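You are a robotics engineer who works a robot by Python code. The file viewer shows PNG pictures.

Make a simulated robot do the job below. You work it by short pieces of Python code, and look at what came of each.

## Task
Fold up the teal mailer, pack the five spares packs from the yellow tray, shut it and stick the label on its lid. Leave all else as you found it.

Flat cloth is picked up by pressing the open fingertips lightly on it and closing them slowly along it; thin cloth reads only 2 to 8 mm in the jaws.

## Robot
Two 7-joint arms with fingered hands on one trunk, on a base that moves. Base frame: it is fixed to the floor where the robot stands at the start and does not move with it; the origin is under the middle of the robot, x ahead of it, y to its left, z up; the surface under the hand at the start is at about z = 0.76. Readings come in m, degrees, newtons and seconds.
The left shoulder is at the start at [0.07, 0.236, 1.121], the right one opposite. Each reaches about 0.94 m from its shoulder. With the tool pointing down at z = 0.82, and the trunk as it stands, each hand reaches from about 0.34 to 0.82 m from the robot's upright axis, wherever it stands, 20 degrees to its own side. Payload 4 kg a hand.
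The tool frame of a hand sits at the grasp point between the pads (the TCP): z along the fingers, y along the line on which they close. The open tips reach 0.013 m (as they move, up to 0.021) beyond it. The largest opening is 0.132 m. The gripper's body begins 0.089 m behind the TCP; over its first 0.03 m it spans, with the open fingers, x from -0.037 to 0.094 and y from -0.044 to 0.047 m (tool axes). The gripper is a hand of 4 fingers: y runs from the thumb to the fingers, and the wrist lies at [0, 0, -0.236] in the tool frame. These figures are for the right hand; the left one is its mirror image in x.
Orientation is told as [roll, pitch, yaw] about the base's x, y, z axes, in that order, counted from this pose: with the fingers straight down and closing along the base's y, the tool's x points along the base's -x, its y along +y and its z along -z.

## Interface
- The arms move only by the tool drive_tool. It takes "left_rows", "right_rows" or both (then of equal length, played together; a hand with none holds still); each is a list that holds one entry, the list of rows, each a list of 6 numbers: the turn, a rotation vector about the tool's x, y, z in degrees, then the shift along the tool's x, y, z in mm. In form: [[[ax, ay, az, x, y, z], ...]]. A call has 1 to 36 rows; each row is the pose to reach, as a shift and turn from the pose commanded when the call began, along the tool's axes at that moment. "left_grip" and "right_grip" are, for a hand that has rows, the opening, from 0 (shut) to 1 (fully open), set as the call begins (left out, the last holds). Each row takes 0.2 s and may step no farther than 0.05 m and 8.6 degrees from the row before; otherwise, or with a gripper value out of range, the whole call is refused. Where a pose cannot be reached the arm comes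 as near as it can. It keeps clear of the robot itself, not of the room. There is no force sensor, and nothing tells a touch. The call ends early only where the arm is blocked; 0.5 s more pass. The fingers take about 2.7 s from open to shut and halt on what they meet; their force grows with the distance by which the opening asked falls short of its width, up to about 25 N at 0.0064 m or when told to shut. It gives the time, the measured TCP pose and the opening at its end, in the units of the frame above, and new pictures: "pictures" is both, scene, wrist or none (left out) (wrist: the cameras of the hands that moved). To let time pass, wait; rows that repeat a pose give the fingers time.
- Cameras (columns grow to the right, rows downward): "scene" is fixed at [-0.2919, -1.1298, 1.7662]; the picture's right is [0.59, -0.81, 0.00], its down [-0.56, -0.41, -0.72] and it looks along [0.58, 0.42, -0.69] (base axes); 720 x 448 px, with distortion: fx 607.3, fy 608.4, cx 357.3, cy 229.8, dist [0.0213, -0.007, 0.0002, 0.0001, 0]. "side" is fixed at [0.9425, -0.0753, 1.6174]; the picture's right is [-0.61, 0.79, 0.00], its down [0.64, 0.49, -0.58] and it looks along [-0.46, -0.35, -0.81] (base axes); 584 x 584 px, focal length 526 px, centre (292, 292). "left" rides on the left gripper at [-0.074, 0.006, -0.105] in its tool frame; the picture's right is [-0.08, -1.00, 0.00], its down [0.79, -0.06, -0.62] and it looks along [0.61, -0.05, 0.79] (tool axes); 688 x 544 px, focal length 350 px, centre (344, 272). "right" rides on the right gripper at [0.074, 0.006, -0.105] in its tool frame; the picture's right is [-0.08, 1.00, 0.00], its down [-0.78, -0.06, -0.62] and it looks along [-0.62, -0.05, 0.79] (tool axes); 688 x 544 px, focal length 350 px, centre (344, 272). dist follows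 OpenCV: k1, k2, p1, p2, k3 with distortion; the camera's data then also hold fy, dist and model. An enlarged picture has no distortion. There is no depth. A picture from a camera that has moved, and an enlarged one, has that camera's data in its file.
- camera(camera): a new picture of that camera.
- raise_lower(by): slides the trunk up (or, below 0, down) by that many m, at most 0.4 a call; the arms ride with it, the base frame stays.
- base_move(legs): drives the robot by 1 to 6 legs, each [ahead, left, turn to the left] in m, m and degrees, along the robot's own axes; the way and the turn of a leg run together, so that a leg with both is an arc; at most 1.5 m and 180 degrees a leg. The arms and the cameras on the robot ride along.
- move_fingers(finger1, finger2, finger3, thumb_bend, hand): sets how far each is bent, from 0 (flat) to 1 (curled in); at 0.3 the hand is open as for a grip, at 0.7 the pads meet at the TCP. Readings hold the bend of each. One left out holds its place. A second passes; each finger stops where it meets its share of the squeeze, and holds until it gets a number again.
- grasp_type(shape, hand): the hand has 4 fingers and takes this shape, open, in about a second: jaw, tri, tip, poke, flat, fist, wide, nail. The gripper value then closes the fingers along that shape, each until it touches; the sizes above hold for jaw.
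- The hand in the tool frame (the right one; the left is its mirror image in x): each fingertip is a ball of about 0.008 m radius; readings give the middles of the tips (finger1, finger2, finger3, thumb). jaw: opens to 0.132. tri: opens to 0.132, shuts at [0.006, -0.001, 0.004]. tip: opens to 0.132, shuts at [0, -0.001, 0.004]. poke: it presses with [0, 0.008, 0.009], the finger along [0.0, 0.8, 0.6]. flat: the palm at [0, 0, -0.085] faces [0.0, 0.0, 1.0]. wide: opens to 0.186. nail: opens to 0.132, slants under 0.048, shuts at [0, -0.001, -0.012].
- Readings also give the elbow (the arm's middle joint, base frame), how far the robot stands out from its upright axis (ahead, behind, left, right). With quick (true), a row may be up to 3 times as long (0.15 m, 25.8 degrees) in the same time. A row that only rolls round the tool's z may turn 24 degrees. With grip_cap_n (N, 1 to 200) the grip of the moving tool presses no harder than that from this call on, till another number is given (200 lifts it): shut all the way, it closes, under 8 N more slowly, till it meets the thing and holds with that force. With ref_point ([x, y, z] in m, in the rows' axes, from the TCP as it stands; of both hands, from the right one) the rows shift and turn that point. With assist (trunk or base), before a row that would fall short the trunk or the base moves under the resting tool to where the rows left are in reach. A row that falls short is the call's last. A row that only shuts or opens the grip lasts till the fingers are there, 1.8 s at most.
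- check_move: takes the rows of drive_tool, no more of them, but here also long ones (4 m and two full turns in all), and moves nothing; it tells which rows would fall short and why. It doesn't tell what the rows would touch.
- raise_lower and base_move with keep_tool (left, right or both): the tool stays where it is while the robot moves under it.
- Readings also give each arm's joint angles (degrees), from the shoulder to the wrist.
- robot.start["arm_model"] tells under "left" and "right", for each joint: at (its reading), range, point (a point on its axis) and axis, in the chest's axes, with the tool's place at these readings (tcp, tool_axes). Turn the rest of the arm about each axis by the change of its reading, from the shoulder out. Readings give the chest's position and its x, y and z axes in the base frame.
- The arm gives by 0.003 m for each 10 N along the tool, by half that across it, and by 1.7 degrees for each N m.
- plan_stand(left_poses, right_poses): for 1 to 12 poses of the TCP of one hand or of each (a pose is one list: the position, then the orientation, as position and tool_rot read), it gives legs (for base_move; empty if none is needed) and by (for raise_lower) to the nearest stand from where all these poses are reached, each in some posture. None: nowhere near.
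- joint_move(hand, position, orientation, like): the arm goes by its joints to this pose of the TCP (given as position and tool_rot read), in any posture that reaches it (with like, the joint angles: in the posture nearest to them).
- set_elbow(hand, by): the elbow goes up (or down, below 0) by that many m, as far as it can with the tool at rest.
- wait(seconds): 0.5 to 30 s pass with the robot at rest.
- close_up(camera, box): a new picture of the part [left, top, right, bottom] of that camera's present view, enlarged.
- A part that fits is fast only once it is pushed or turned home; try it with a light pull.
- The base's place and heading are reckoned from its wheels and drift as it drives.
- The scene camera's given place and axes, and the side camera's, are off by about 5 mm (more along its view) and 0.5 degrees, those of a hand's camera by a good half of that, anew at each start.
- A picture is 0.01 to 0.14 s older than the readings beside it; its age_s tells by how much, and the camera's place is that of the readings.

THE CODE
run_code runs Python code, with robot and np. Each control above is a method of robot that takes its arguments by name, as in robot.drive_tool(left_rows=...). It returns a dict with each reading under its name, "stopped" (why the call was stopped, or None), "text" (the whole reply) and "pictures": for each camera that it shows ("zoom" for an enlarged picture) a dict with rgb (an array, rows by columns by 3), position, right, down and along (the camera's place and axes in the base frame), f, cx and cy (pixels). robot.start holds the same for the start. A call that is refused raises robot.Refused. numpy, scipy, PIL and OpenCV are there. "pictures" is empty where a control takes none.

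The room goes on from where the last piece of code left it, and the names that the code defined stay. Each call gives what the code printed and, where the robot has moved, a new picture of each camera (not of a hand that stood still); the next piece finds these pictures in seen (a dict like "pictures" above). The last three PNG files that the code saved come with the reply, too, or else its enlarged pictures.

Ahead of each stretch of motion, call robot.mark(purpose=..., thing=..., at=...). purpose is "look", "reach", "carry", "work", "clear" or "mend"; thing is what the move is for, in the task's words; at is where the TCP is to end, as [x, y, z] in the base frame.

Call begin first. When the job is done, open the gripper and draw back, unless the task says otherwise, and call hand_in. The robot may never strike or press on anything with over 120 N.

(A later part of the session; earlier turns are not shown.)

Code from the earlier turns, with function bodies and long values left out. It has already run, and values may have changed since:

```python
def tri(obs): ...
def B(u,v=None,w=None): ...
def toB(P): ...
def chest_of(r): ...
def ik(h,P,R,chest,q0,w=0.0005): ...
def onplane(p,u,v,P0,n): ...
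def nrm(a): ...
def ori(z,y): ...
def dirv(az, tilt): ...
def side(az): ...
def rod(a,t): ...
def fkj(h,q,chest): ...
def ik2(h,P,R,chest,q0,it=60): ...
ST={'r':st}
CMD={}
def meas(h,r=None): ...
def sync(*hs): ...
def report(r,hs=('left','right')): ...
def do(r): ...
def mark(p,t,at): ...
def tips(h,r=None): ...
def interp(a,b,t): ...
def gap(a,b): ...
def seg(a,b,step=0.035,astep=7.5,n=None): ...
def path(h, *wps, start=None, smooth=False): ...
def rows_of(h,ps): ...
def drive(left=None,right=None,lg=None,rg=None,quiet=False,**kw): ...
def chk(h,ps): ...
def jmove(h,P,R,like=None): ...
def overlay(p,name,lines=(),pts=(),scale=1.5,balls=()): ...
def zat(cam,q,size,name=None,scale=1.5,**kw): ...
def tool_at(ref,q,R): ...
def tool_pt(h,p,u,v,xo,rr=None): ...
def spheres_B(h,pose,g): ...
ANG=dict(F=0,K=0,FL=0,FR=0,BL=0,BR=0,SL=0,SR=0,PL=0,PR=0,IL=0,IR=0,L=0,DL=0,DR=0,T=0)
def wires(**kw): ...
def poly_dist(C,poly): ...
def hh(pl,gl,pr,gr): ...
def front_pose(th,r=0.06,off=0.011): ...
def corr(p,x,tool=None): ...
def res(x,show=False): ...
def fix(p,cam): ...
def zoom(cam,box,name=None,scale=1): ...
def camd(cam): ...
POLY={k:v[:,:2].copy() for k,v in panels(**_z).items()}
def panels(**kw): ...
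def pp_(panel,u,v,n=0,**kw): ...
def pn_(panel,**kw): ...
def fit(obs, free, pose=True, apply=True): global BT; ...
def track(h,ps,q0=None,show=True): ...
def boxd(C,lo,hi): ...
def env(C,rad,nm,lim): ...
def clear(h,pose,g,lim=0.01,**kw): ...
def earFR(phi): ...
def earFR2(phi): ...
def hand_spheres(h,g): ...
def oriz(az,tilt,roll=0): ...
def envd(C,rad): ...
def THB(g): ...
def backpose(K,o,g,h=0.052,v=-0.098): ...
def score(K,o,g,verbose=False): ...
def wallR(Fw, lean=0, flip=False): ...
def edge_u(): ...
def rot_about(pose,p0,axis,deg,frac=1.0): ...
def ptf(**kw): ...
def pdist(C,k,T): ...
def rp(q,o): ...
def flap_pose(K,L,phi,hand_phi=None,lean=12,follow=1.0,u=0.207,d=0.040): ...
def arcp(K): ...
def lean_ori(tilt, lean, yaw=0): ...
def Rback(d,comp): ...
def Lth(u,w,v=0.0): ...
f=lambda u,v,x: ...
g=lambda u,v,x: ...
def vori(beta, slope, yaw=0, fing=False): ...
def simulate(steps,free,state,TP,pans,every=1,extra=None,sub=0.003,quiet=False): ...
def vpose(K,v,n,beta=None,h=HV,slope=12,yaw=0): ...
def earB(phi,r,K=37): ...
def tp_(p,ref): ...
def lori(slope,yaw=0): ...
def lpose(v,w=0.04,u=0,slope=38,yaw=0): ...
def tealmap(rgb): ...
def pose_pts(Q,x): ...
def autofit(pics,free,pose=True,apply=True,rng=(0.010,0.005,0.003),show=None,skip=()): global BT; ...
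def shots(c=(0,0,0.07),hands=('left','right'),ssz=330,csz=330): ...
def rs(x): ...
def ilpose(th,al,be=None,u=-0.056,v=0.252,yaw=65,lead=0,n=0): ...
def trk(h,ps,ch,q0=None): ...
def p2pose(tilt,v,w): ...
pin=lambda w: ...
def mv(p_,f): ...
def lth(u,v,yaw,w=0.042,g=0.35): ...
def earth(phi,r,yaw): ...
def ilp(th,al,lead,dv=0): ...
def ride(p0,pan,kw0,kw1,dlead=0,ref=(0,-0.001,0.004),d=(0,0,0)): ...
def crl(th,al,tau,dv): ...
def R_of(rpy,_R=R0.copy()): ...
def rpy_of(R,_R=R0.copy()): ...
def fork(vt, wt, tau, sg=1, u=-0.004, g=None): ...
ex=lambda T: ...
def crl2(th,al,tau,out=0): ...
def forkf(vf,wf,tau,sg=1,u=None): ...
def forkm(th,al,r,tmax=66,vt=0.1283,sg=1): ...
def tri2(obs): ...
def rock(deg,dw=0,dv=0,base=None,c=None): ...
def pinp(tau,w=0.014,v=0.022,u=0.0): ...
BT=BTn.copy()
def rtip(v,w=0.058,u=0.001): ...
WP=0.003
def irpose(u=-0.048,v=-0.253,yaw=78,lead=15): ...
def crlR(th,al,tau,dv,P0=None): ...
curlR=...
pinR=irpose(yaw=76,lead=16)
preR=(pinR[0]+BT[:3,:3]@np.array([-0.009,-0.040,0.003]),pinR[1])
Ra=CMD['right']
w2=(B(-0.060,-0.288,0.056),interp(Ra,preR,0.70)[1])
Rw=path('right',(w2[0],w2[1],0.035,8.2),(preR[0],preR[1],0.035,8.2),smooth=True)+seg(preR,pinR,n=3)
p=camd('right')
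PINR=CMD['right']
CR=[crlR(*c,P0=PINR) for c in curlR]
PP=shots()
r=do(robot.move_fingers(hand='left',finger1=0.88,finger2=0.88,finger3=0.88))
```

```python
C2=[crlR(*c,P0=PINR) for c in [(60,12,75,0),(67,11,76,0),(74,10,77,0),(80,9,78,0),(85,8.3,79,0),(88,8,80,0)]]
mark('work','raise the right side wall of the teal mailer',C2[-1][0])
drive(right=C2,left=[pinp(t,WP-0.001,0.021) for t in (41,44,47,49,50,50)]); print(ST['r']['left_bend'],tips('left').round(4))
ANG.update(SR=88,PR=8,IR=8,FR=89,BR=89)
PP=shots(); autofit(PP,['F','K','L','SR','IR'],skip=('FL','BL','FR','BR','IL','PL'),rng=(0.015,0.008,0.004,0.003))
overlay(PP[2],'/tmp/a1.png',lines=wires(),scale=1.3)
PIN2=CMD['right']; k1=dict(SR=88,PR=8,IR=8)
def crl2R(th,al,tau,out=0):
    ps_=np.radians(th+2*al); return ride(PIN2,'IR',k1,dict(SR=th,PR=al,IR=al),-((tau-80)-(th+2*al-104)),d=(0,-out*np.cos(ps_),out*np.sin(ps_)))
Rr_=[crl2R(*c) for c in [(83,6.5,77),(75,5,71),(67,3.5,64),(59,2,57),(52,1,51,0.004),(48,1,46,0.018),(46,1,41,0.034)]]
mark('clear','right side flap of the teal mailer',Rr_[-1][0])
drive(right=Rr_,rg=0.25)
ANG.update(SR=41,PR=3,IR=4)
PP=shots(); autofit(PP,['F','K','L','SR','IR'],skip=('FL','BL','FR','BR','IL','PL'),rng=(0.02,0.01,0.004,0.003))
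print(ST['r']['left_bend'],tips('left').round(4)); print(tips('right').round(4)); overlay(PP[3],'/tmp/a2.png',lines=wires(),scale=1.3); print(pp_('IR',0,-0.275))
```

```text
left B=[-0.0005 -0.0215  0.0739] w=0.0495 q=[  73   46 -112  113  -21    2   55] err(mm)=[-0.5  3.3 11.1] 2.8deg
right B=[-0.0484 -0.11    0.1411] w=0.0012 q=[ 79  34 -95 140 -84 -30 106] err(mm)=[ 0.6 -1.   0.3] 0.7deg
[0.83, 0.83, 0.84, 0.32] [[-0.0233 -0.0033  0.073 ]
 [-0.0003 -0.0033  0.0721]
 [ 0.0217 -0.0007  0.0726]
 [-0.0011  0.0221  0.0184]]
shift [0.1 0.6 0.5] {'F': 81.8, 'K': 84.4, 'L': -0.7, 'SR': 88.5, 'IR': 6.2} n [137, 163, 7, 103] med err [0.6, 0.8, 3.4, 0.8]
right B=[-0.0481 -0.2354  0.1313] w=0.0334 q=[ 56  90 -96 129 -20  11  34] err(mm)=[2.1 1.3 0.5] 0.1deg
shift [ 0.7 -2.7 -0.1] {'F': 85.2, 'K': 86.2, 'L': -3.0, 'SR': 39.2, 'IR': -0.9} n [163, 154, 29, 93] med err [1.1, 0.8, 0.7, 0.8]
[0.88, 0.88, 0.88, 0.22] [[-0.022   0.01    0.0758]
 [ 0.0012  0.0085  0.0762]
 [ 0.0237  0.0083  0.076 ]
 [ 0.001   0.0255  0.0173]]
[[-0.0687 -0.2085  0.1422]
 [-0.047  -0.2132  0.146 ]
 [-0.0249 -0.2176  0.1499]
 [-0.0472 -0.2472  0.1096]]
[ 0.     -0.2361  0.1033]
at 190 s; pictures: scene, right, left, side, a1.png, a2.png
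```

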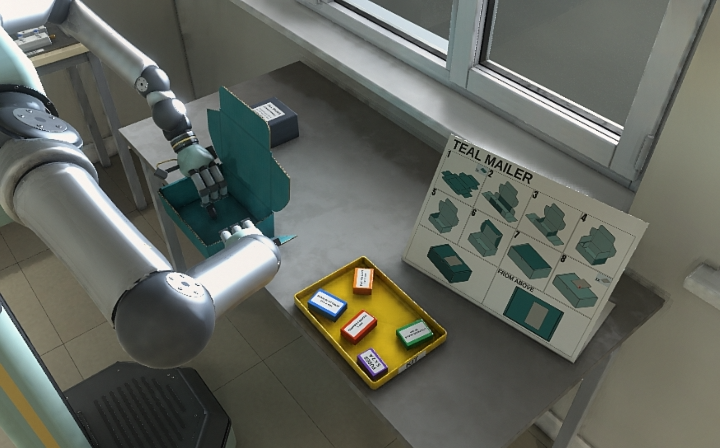

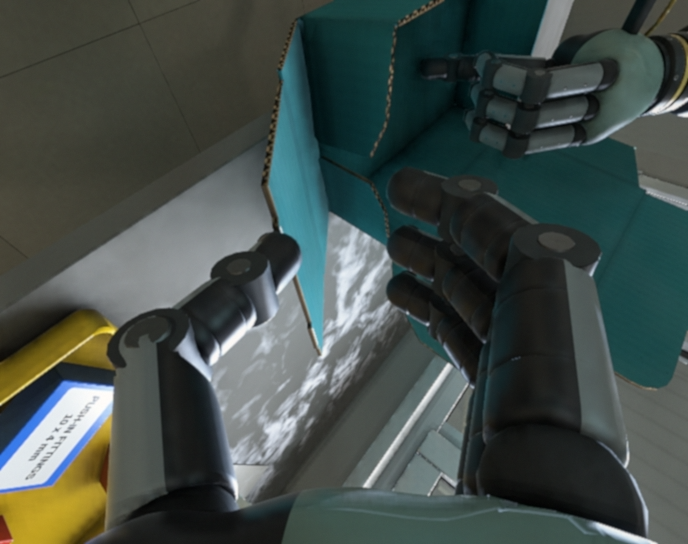

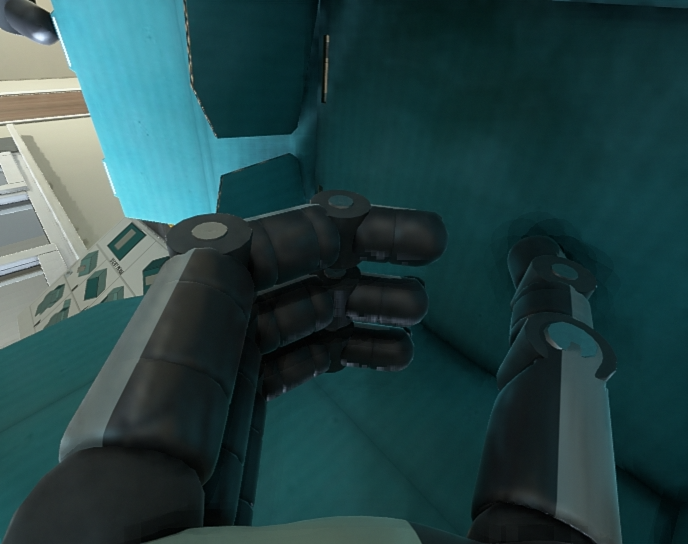

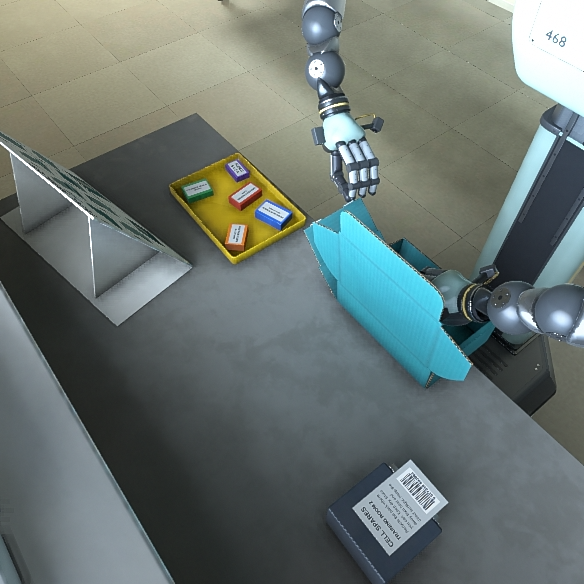

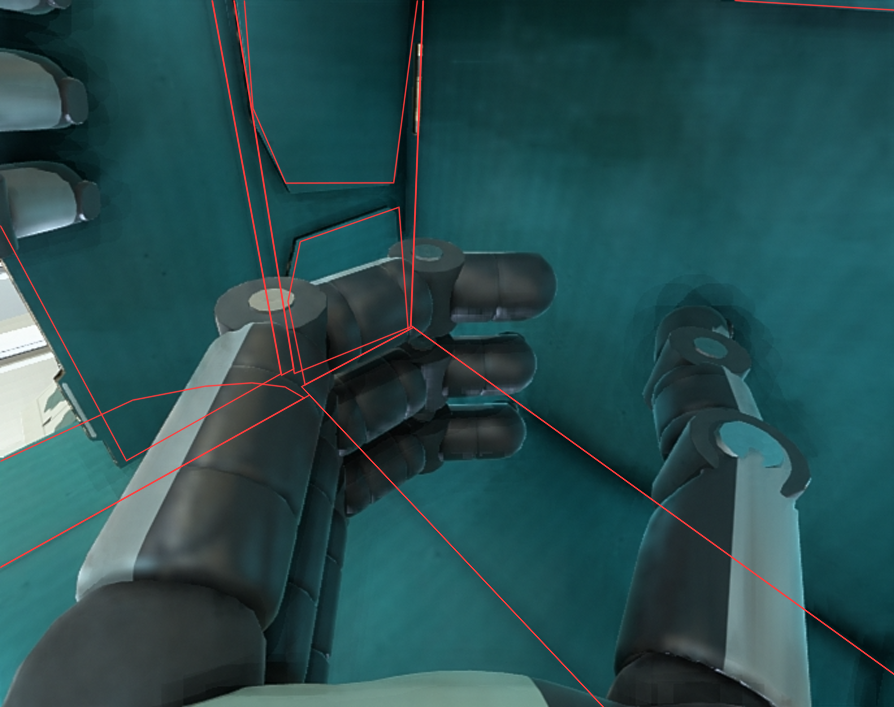

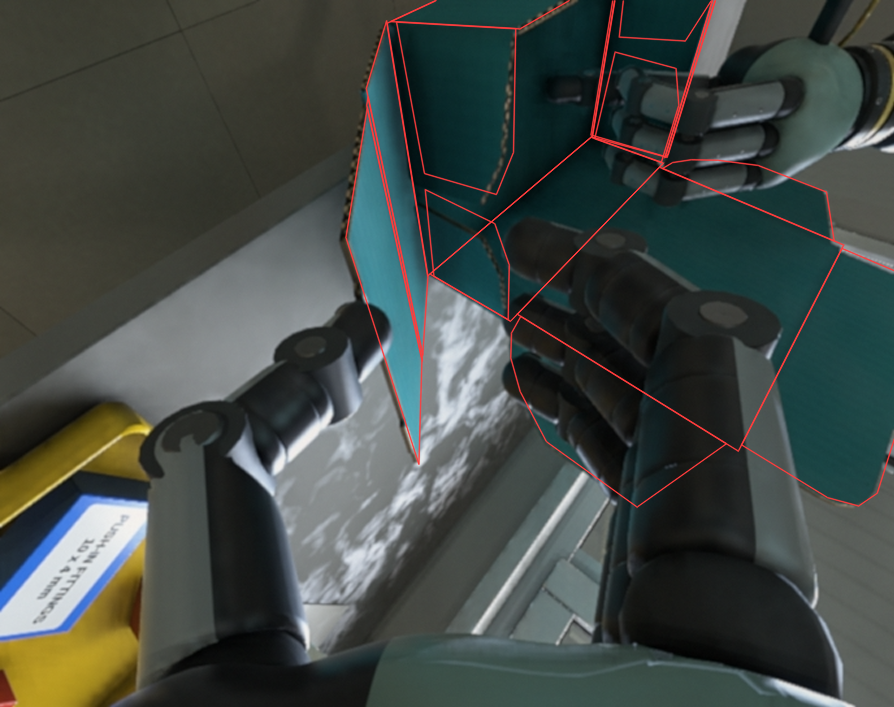

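```python
import inspect
print(ST['r']['text'])
p1=zat('scene',(0,-0.05,0.07),330,'a.png',lines=wires());p2=zat('side',(0,-0.05,0.07),330,'b.png',lines=wires());overlay(camd('left'),'c.png',lines=wires())
```

```text
time_s: 189.6
left_position: [0.3663, -0.246, 0.8307]
left_tool_rot: [47.3, -0.1, 164.7]
left_gripper_width: 0.0502
left_shape: fingers
left_bend: [0.88, 0.88, 0.88, 0.22]
left_fingertips: [[-0.0231, -0.0179, -0.0224], [0.0001, -0.0166, -0.0217], [0.0226, -0.0167, -0.0215], [-0.0001, -0.0715, 0.0057]]
left_joint angles: [72.4, 45.7, -112.0, 112.3, -20.8, 2.1, 54.2]
left_elbow: [0.3951, 0.2225, 1.1795]
right_position: [0.2632, -0.4399, 0.8883]
right_tool_rot: [49.7, -8.6, -25.8]
right_gripper_width: 0.0334
right_shape: jaw
right_bend: [0.6, 0.6, 0.6, 0.6]
right_fingertips: [[0.0227, 0.024, 0.0059], [0.0002, 0.024, 0.0052], [-0.0227, 0.0242, 0.0047], [-0.0005, -0.0258, 0.0036]]
right_joint angles: [56.0, 90.2, -96.1, 129.4, -20.0, 10.8, 34.4]
right_elbow: [-0.0845, -0.7336, 1.2514]
right joints allow a turn about the tool's z of: [130.0, -200.0]
trunk travel left (down, up): [-0.749, 0.191]
robot x, y, heading: [-0.0288, -0.1438, -15.1]
stands out: [0.468, 0.288, 0.541, 0.654]
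chest position: [-0.0279, -0.1433, 1.2714]
chest axes: [[0.9669, -0.2551, 0.0], [0.2551, 0.9669, 0.0001], [0.0, -0.0001, 1.0]]
at 190 s; pictures: a.png, b.png, c.png
```

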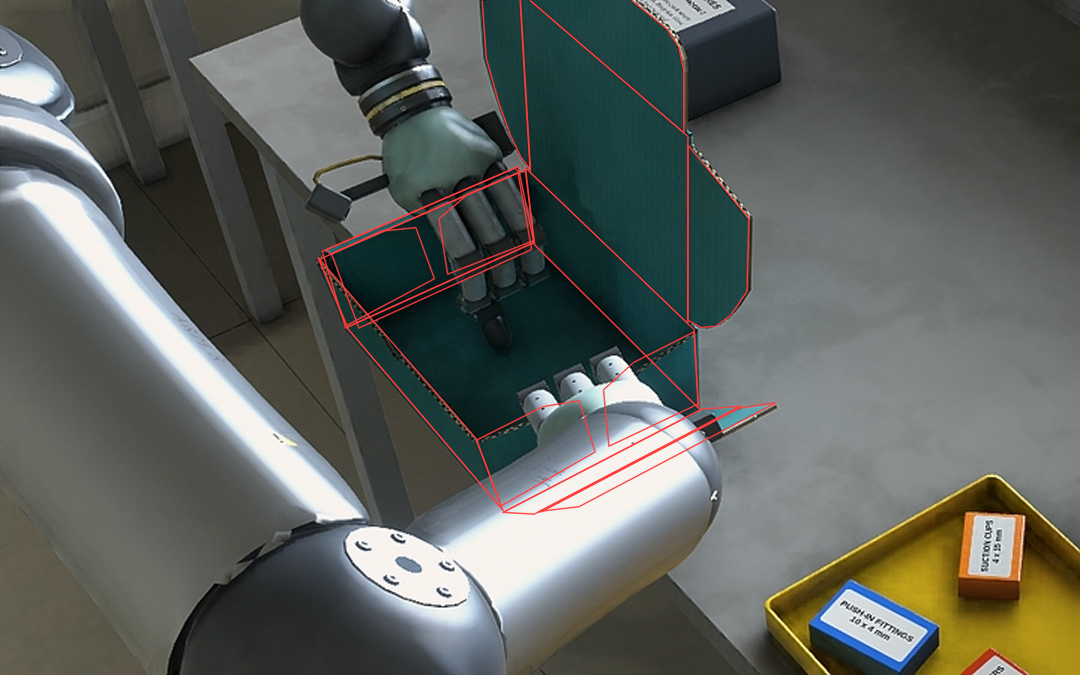

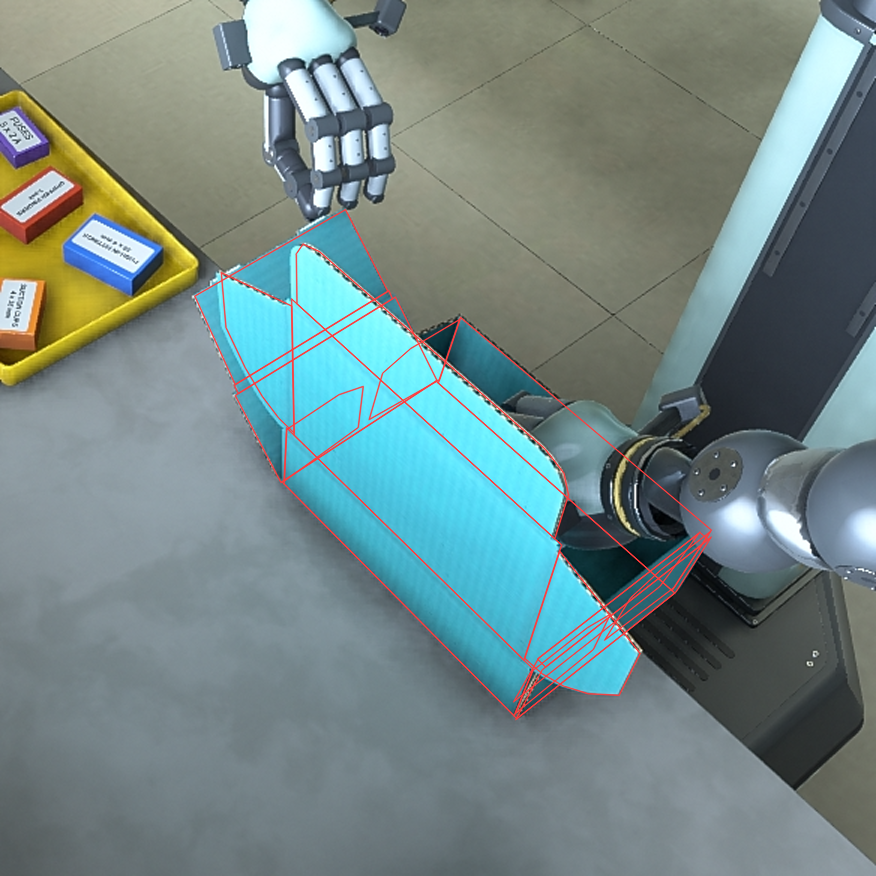

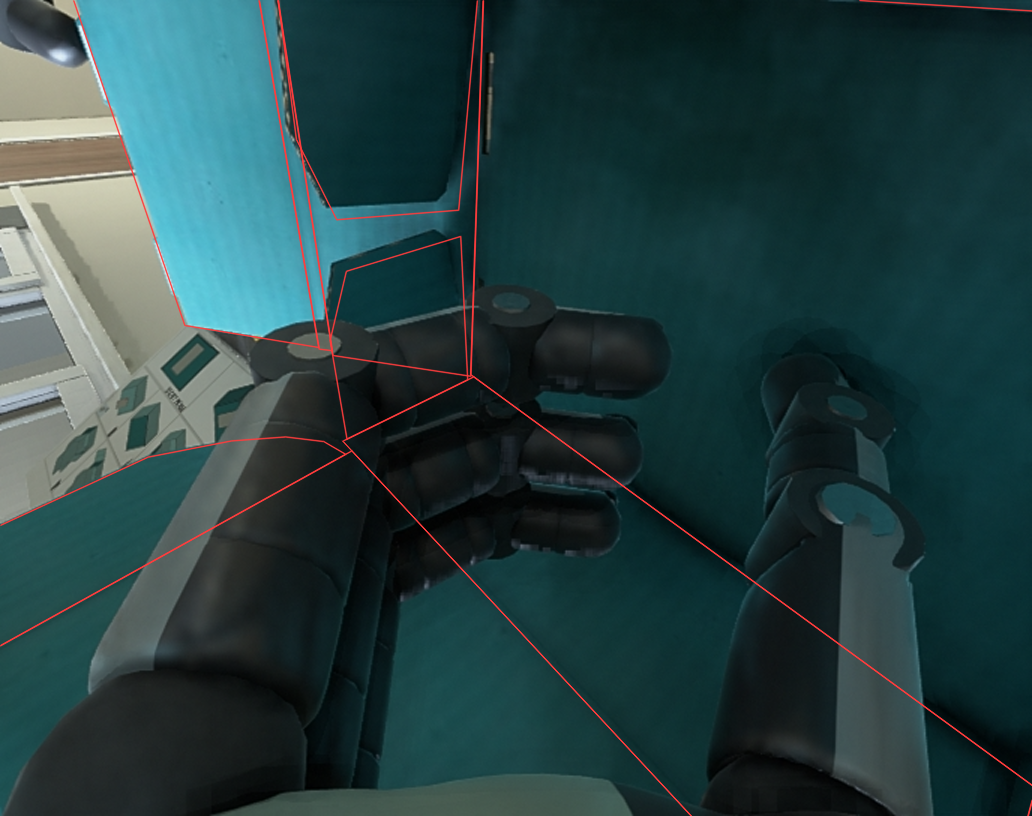

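```python
sg=-1
A=[forkf(0.236,0.139,52,sg,-0.032),forkf(0.256,0.121,57,sg,-0.016),forkf(0.258,0.099,62,sg,-0.002),forkf(0.249,0.086,66,sg)]
Pq=[forkf(*a,sg) for a in [(0.232,0.086,66),(0.209,0.102,66),(0.185,0.113,66),(0.162,0.119,65),(0.140,0.119,63),(0.120,0.116,59)]]
Fq=[fork(*a,sg) for a in [(0.137,0.070,52),(0.131,0.067,45),(0.1285,0.064,37)]]
F2=[fork(*a,sg) for a in [(0.1285,0.060,30),(0.1285,0.055,23),(0.128,0.049,17),(0.1275,0.043,12),(0.127,0.037,9),(0.127,0.032,8),(0.1288,0.0255,-10)]]
print('first gap',gap(CMD['right'],A[0]))
ps=path('right',*[(a[0],a[1],0.03,8) for a in A])
for p in ps: print(toB(p[0]).round(3),clear('right',p,0.25,0.012))
print()
for p in Pq+Fq+F2: print(toB(p[0]).round(3),clear('right',p,0.25,0.012,SR=89,PR=90,IR=88),'|',hh(CMD['left'],0.3,p,0.25))
o=track('right',ps+path('right',*[(a[0],a[1],0.03,8) for a in Pq+Fq+F2],start=ps[-1]))
for q,e,mg,el in o: print(q.round(0),round(e,1),round(mg),el.round(2))
chk('right',ps+Pq+Fq+F2)
```

```text
first gap (np.float64(0.028652831256816516), np.float64(14.12483172028199))
[-0.041 -0.244  0.126] 
[-0.032 -0.254  0.122] 
[-0.024 -0.263  0.112] 
[-0.016 -0.273  0.103] 
[-0.002 -0.273  0.079] 
[ 0.004 -0.263  0.065] IR:f1.2.75 11, tray:th.1.00 -6

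[ 0.004 -0.246  0.065] tray:th.1.00 -3 | f3.3.00-f3.3.00 170
[ 0.004 -0.223  0.081]  | f3.3.00-f3.3.00 148
[ 0.004 -0.199  0.092]  | f3.3.00-f3.3.00 127
[ 0.004 -0.176  0.098]  | f3.3.00-f3.3.00 106
[ 0.004 -0.155  0.099]  | f3.3.00-f3.3.00 85
[ 0.004 -0.136  0.097]  | f3.2.75-f3.3.00 66
[-0.004 -0.124  0.093] FR:th.3.00 10, SR:th.3.00 6, PR:th.3.00 8 | f3.2.75-f3.3.00 50
[-0.004 -0.115  0.089] FR:th.3.00 4, BR:th.3.00 8, SR:th.3.00 0, PR:th.3.00 6, IR:th.3.00 8 | f3.3.00-f3.3.00 38
[-0.004 -0.11   0.083] FR:th.3.00 2, BR:th.3.00 6, SR:th.3.00 -2, PR:th.3.00 7, IR:th.3.00 5 | f3.3.00-f3.3.00 28
[-0.004 -0.108  0.077] FR:th.3.00 1, BR:th.3.00 6, SR:th.3.00 -2, PR:th.2.75 9, IR:th.3.00 5 | f3.3.00-f3.3.00 23
[-0.004 -0.106  0.069] FR:th.3.00 1, BR:th.3.00 6, SR:th.3.00 -2, PR:th.2.50 12, IR:th.3.00 6 | f3.3.00-f3.2.50 19
[-0.004 -0.104  0.061] FR:th.3.00 1, BR:th.3.00 5, SR:th.3.00 -2, IR:th.3.00 6 | f3.3.00-f3.2.00 13
[-0.004 -0.102  0.052] FR:th.3.00 -0, BR:th.3.00 5, SR:th.3.00 -3, IR:th.3.00 5 | f3.3.00-f3.1.75 8
[-0.004 -0.101  0.045] FR:th.3.00 -1, BR:th.3.00 4, SR:th.3.00 -3, IR:th.3.00 5 | f3.3.00-f3.1.50 3
[-0.004 -0.101  0.04 ] FR:th.3.00 -1, BR:th.3.00 4, SR:th.3.00 -3, IR:th.3.00 5 | f3.3.00-f3.1.25 1
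[-0.004 -0.102  0.025] floor:f1.3.00 1, FR:th.3.00 1, BR:th.3.00 5, SR:th.3.00 -1, PR:th.0.75 7, IR:th.3.00 8, table:f2.3.00 3 | f3.3.00-f3.0.75 -11
right max err 0.0 min margin 8 end q [  82.   13. -114.  102.  -76.  -13.   90.] elbow [ 0.   -0.3   0.45]
[ 56.  86. -92. 121. -28.  21.  34.] 0.0 23 [-0.29 -0.6   0.49]
[ 57.  82. -89. 113. -37.  30.  31.] 0.0 31 [-0.27 -0.59  0.47]
[ 55.  80. -88. 108. -36.  34.  29.] 0.0 36 [-0.26 -0.59  0.46]
[ 52.  78. -88. 103. -35.  39.  26.] 0.0 41 [-0.26 -0.59  0.46]
[ 49.  73. -88.  94. -32.  46.  23.] 0.0 50 [-0.24 -0.58  0.43]
[ 46.  69. -87.  89. -30.  50.  23.] 0.0 54 [-0.23 -0.57  0.41]
[ 44.  69. -85.  91. -30.  47.  24.] 0.0 53 [-0.23 -0.57  0.41]
[ 44.  69. -82.  96. -29.  44.  26.] 0.0 48 [-0.23 -0.57  0.41]
[ 43.  69. -80.  99. -29.  40.  29.] 0.0 45 [-0.23 -0.57  0.41]
[ 43.  68. -79. 103. -29.  36.  31.] 0.0 41 [-0.22 -0.56  0.4 ]
[ 43.  66. -78. 105. -30.  30.  33.] 0.0 39 [-0.22 -0.56  0.4 ]
[ 44.  64. -77. 108. -33.  23.  35.] 0.0 36 [-0.21 -0.55  0.39]
[ 46.  63. -77. 113. -38.  13.  38.] 0.0 31 [-0.2  -0.55  0.39]
[ 49.  60. -77. 115. -43.   5.  42.] 0.0 29 [-0.18 -0.54  0.39]
[ 52.  56. -78. 117. -51.  -3.  48.] 0.0 27 [-0.16 -0.53  0.39]
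[ 56.  52. -80. 117. -57. -10.  53.] 0.0 27 [-0.14 -0.51  0.39]
[ 59.  47. -83. 116. -63. -15.  60.] 0.0 21 [-0.11 -0.49  0.39]
[ 63.  42. -87. 115. -68. -18.  65.] 0.0 16 [-0.09 -0.46  0.39]
[ 67.  37. -91. 113. -70. -19.  70.] 0.0 14 [-0.07 -0.44  0.4 ]
[ 70.  34. -96. 112. -71. -20.  73.] 0.0 13 [-0.05 -0.42  0.41]
[ 71.  33. -99. 111. -70. -19.  74.] 0.0 14 [-0.05 -0.42  0.41]
[  75.   27. -103.  108.  -73.  -19.   80.] 0.0 11 [-0.03 -0.38  0.42]
[  78.   20. -109.  105.  -75.  -17.   86.] 0.0 9 [-0.01 -0.34  0.44]
[  82.   13. -114.  102.  -76.  -13.   90.] 0.0 8 [ 0.   -0.3   0.45]
every row is in reach
right fingertips at the last pose, as now bent (base frame): [[0.324, -0.297, 0.772], [0.346, -0.303, 0.773], [0.368, -0.309, 0.773], [0.333, -0.35, 0.784]]
at 190 s; pictures: scene, side
```

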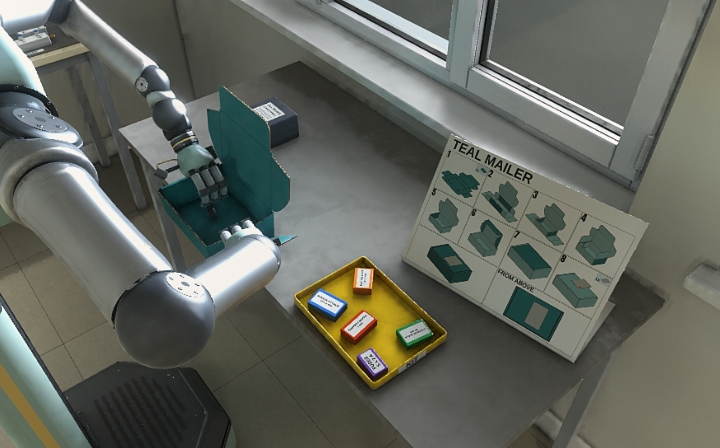

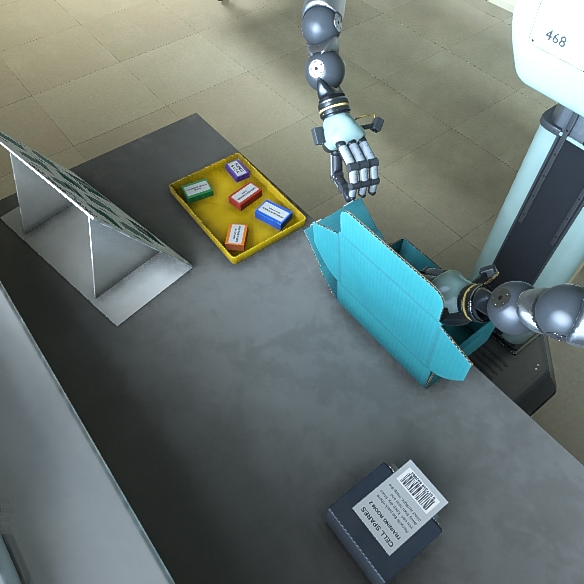

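```python
for a in [(0.258,0.101,56),(0.250,0.092,58),(0.250,0.094,60),(0.246,0.094,60),(0.240,0.092,61),(0.232,0.091,62),(0.232,0.093,63)]:
    p=forkf(*a,sg); print(a,clear('right',p,0.25,0.016))
print(POLY['DL'],POLY['T'],POLY['L'],POLY['F'])
for t in (50,55,60,65):
    print(t,clear('left',pinp(t,0.002,0.021),1.0,0.012),hh(pinp(t,0.002,0.021),0.3,F2[-1],0.25))
print(toB([-0.0288,-0.1438,0.757]))
```

```text
(0.258, 0.101, 56) IR:f2.3.00 12
(0.25, 0.092, 58) IR:f1.2.75 8, tray:th.1.00 11
(0.25, 0.094, 60) IR:f1.3.00 7, tray:th.1.00 10
(0.246, 0.094, 60) IR:f1.2.75 4, tray:th.1.00 10
(0.24, 0.092, 61) IR:f1.2.75 -0, tray:th.1.00 7
(0.232, 0.091, 62) IR:f1.2.50 -7, tray:th.1.00 5
(0.232, 0.093, 63) IR:f1.2.50 -8, tray:th.1.00 5
[[0.157 0.111]
 [0.16  0.126]
 [0.171 0.142]
 [0.19  0.158]
 [0.221 0.175]
 [0.28  0.175]
 [0.302 0.111]] [[ 0.309 -0.106]
 [ 0.356 -0.106]
 [ 0.37  -0.1  ]
 [ 0.376 -0.086]
 [ 0.376  0.086]
 [ 0.37   0.1  ]
 [ 0.356  0.106]
 [ 0.309  0.106]] [[ 0.154 -0.111]
 [ 0.309 -0.111]
 [ 0.309  0.111]
 [ 0.154  0.111]] [[-0.154 -0.119]
 [-0.08  -0.119]
 [-0.08   0.119]
 [-0.154  0.119]]
50 floor:th.2.75 -8, table:th.3.00 -8 f3.3.00-f3.0.75 -12
55 floor:th.2.75 -8, table:th.3.00 -8 f2.3.00-f2.0.50 -7
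60 floor:th.2.75 -8, PL:palm 8, IL:palm 8, table:th.3.00 -8 f2.3.00-f2.0.50 1
65 floor:th.2.75 -9, FL:palm 5, BL:palm 6, SL:palm 2, PL:palm -3, IL:palm -3, table:th.3.00 -8 f2.3.00-f2.0.50 10
[-0.4071 -0.0225  0.    ]
at 190 s; pictures: none, as the robot has not moved
```

```python
A=[forkf(0.236,0.139,52,sg,-0.034),forkf(0.255,0.121,55,sg,-0.020),forkf(0.257,0.102,58,sg,-0.010),forkf(0.246,0.092,60,sg,-0.008)]
Pq=[forkf(*a[:3],sg,a[3]) for a in [(0.229,0.091,62,-0.008),(0.208,0.104,65,-0.005),(0.185,0.114,66,-0.002),(0.162,0.119,65,0),(0.140,0.119,63,0),(0.120,0.116,59,-0.002)]]
for p in A+Pq[:2]: print(clear('right',p,0.25,0.016))
ps=path('right',*[(a[0],a[1],0.03,8) for a in A])
mark('reach','teal mailer: right side wall',ps[-1][0])
lp=seg(CMD['left'],pinp(60,0.002,0.0224),n=len(ps))
drive(left=lp,right=ps)
mark('work','teal mailer: raise right side wall',Pq[-1][0])
drive(right=path('right',*[(a[0],a[1],0.03,8) for a in Pq]))
print(tips('right').round(4),tips('left').round(4))
pics=shots(c=(0,-0.06,0.07)); autofit(pics[:3],['SR','PR','IR','L'],rng=(0.03,0.01,0.005,0.003),apply=False) if False else None
overlay(pics[0],'a.png',lines=wires(SR=85,PR=15,IR=15));overlay(pics[2],'b.png',lines=wires(SR=85,PR=15,IR=15));overlay(pics[3],'c.png',lines=wires(SR=85,PR=15,IR=15))
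```

```text
IR:f1.3.00 16
IR:f1.3.00 11
IR:f2.2.75 4, tray:th.1.00 9
IR:f1.2.50 -9, tray:th.1.00 7
IR:f1.3.00 10
left B=[ 0.002  -0.0091  0.0781] w=0.0472 q=[  67   50 -111  110  -12   12   48] err(mm)=[2.  3.1 8.3] 2.1deg
right B=[-0.0082 -0.2605  0.0726] w=0.0334 q=[ 54  74 -94  98 -29  41  26] err(mm)=[-0.2  1.2 -0.2] 0.4deg
right B=[-0.0016 -0.1361  0.0972] w=0.0334 q=[ 55  66 -93 111 -25  23  38] err(mm)=[ 0.4 -0.1  0.1] 0.3deg
[[-0.0253 -0.1197  0.1148]
 [-0.0018 -0.1193  0.1151]
 [ 0.0211 -0.1196  0.1156]
 [-0.0009 -0.1464  0.0733]] [[-0.0213  0.0194  0.0745]
 [ 0.0019  0.0182  0.0754]
 [ 0.0244  0.0182  0.0753]
 [ 0.0016  0.0207  0.0177]]
at 193 s; pictures: scene, right, left, side, a.png, b.png, c.png
```

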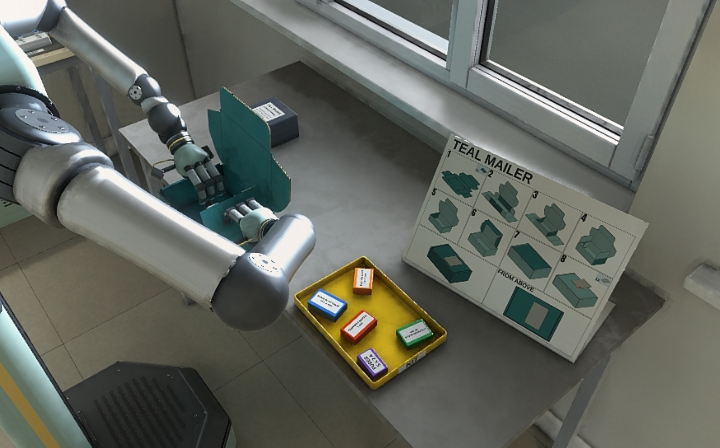

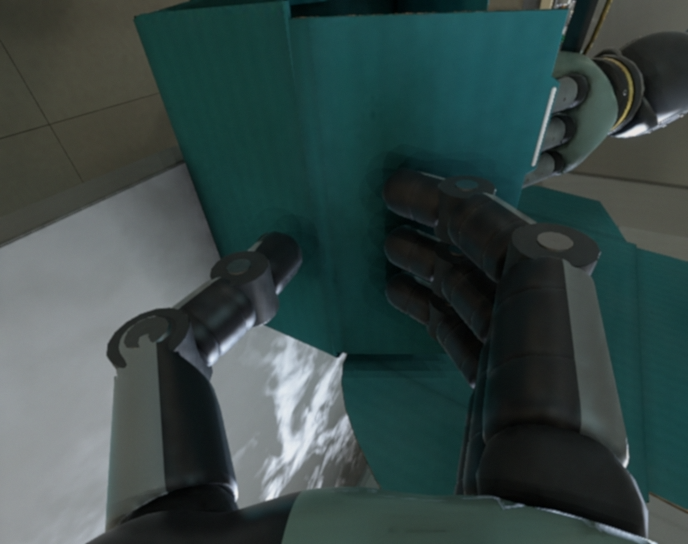

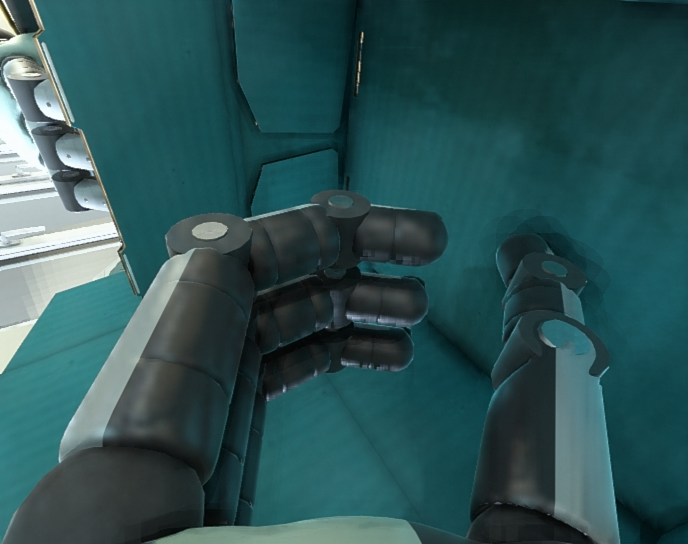

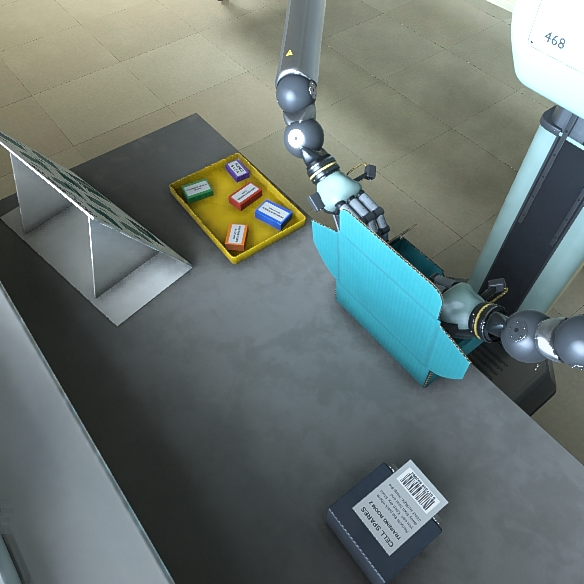

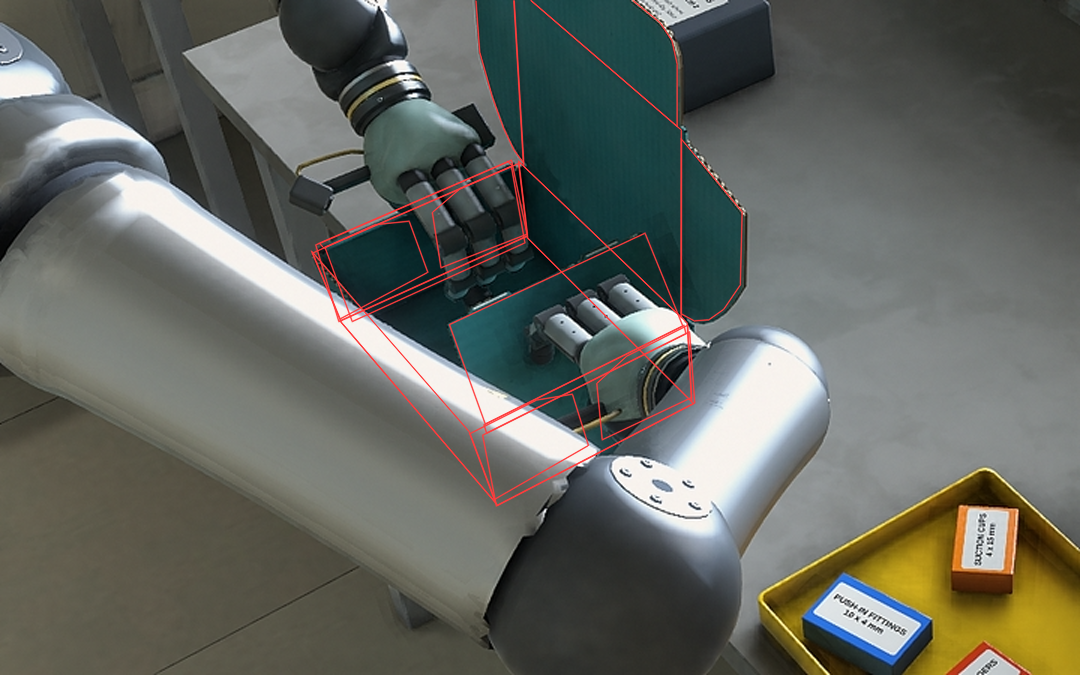

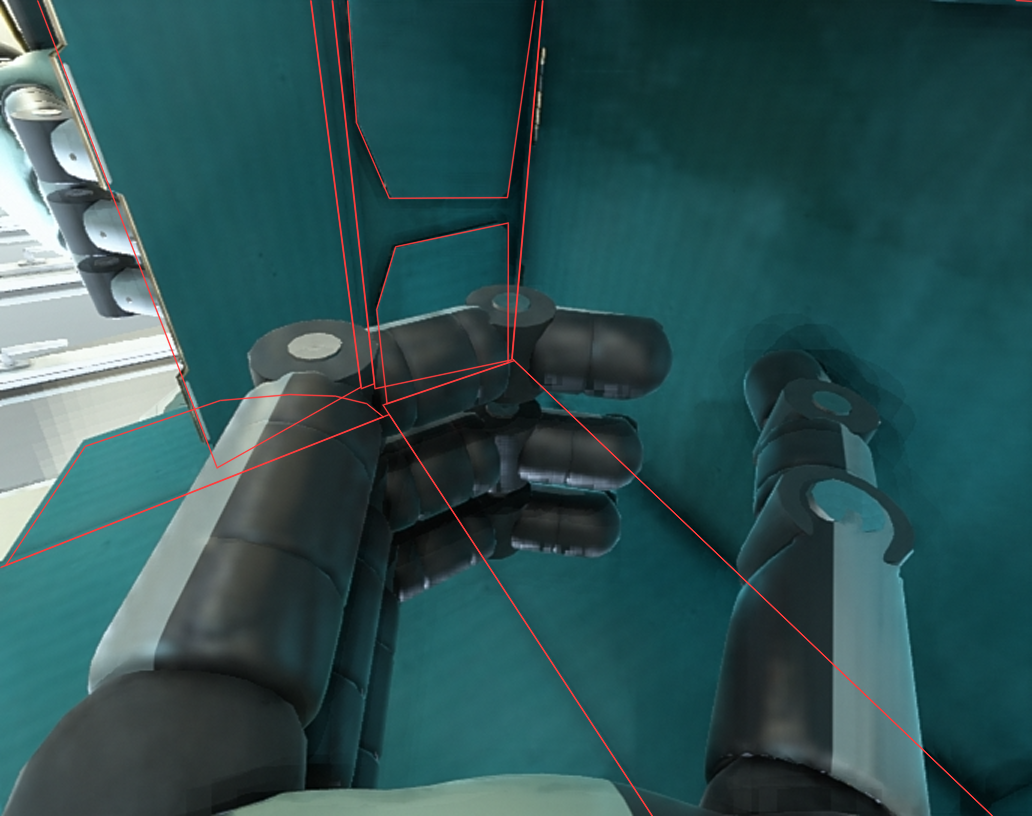

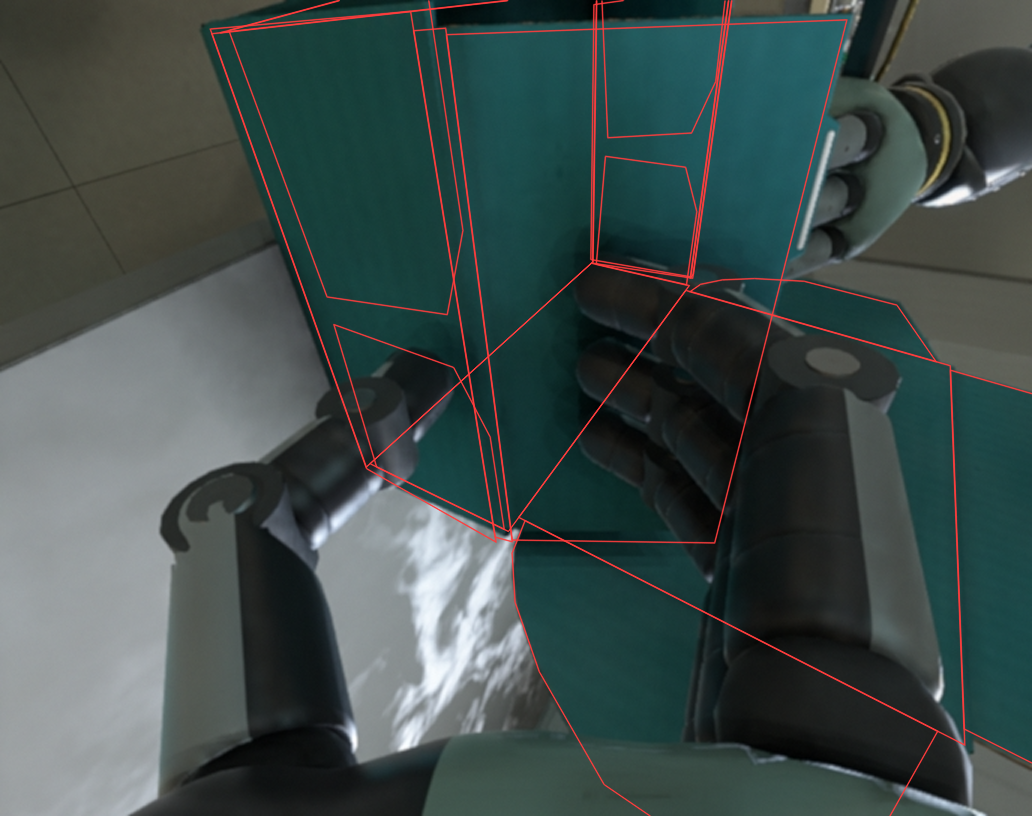

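```python
mark('work','teal mailer: roll right inner wall over the ears',Fq[-1][0])
drive(right=path('right',*[(a[0],a[1],0.03,8) for a in Fq]))
print(tips('right').round(4),tips('left').round(4))
pics=shots(c=(0,-0.06,0.07))
kw=dict(SR=89,PR=45,IR=45)
overlay(pics[0],'a.png',lines=wires(**kw));overlay(pics[2],'b.png',lines=wires(**kw));overlay(pics[3],'c.png',lines=wires(**kw))
```

```text
right B=[-0.0031 -0.1117  0.0863] w=0.0344 q=[ 64  57 -92 119 -44  -2  52] err(mm)=[ 0.9 -2.   3.2] 0.6deg
[[-0.0261 -0.0877  0.0965]
 [-0.0035 -0.0893  0.0963]
 [ 0.0196 -0.0896  0.097 ]
 [-0.0026 -0.1303  0.0681]] [[-0.0212  0.0194  0.0746]
 [ 0.002   0.0181  0.0755]
 [ 0.0245  0.0181  0.0754]
 [ 0.0017  0.0207  0.0179]]
at 194 s; pictures: scene, right, side, a.png, b.png, c.png
```

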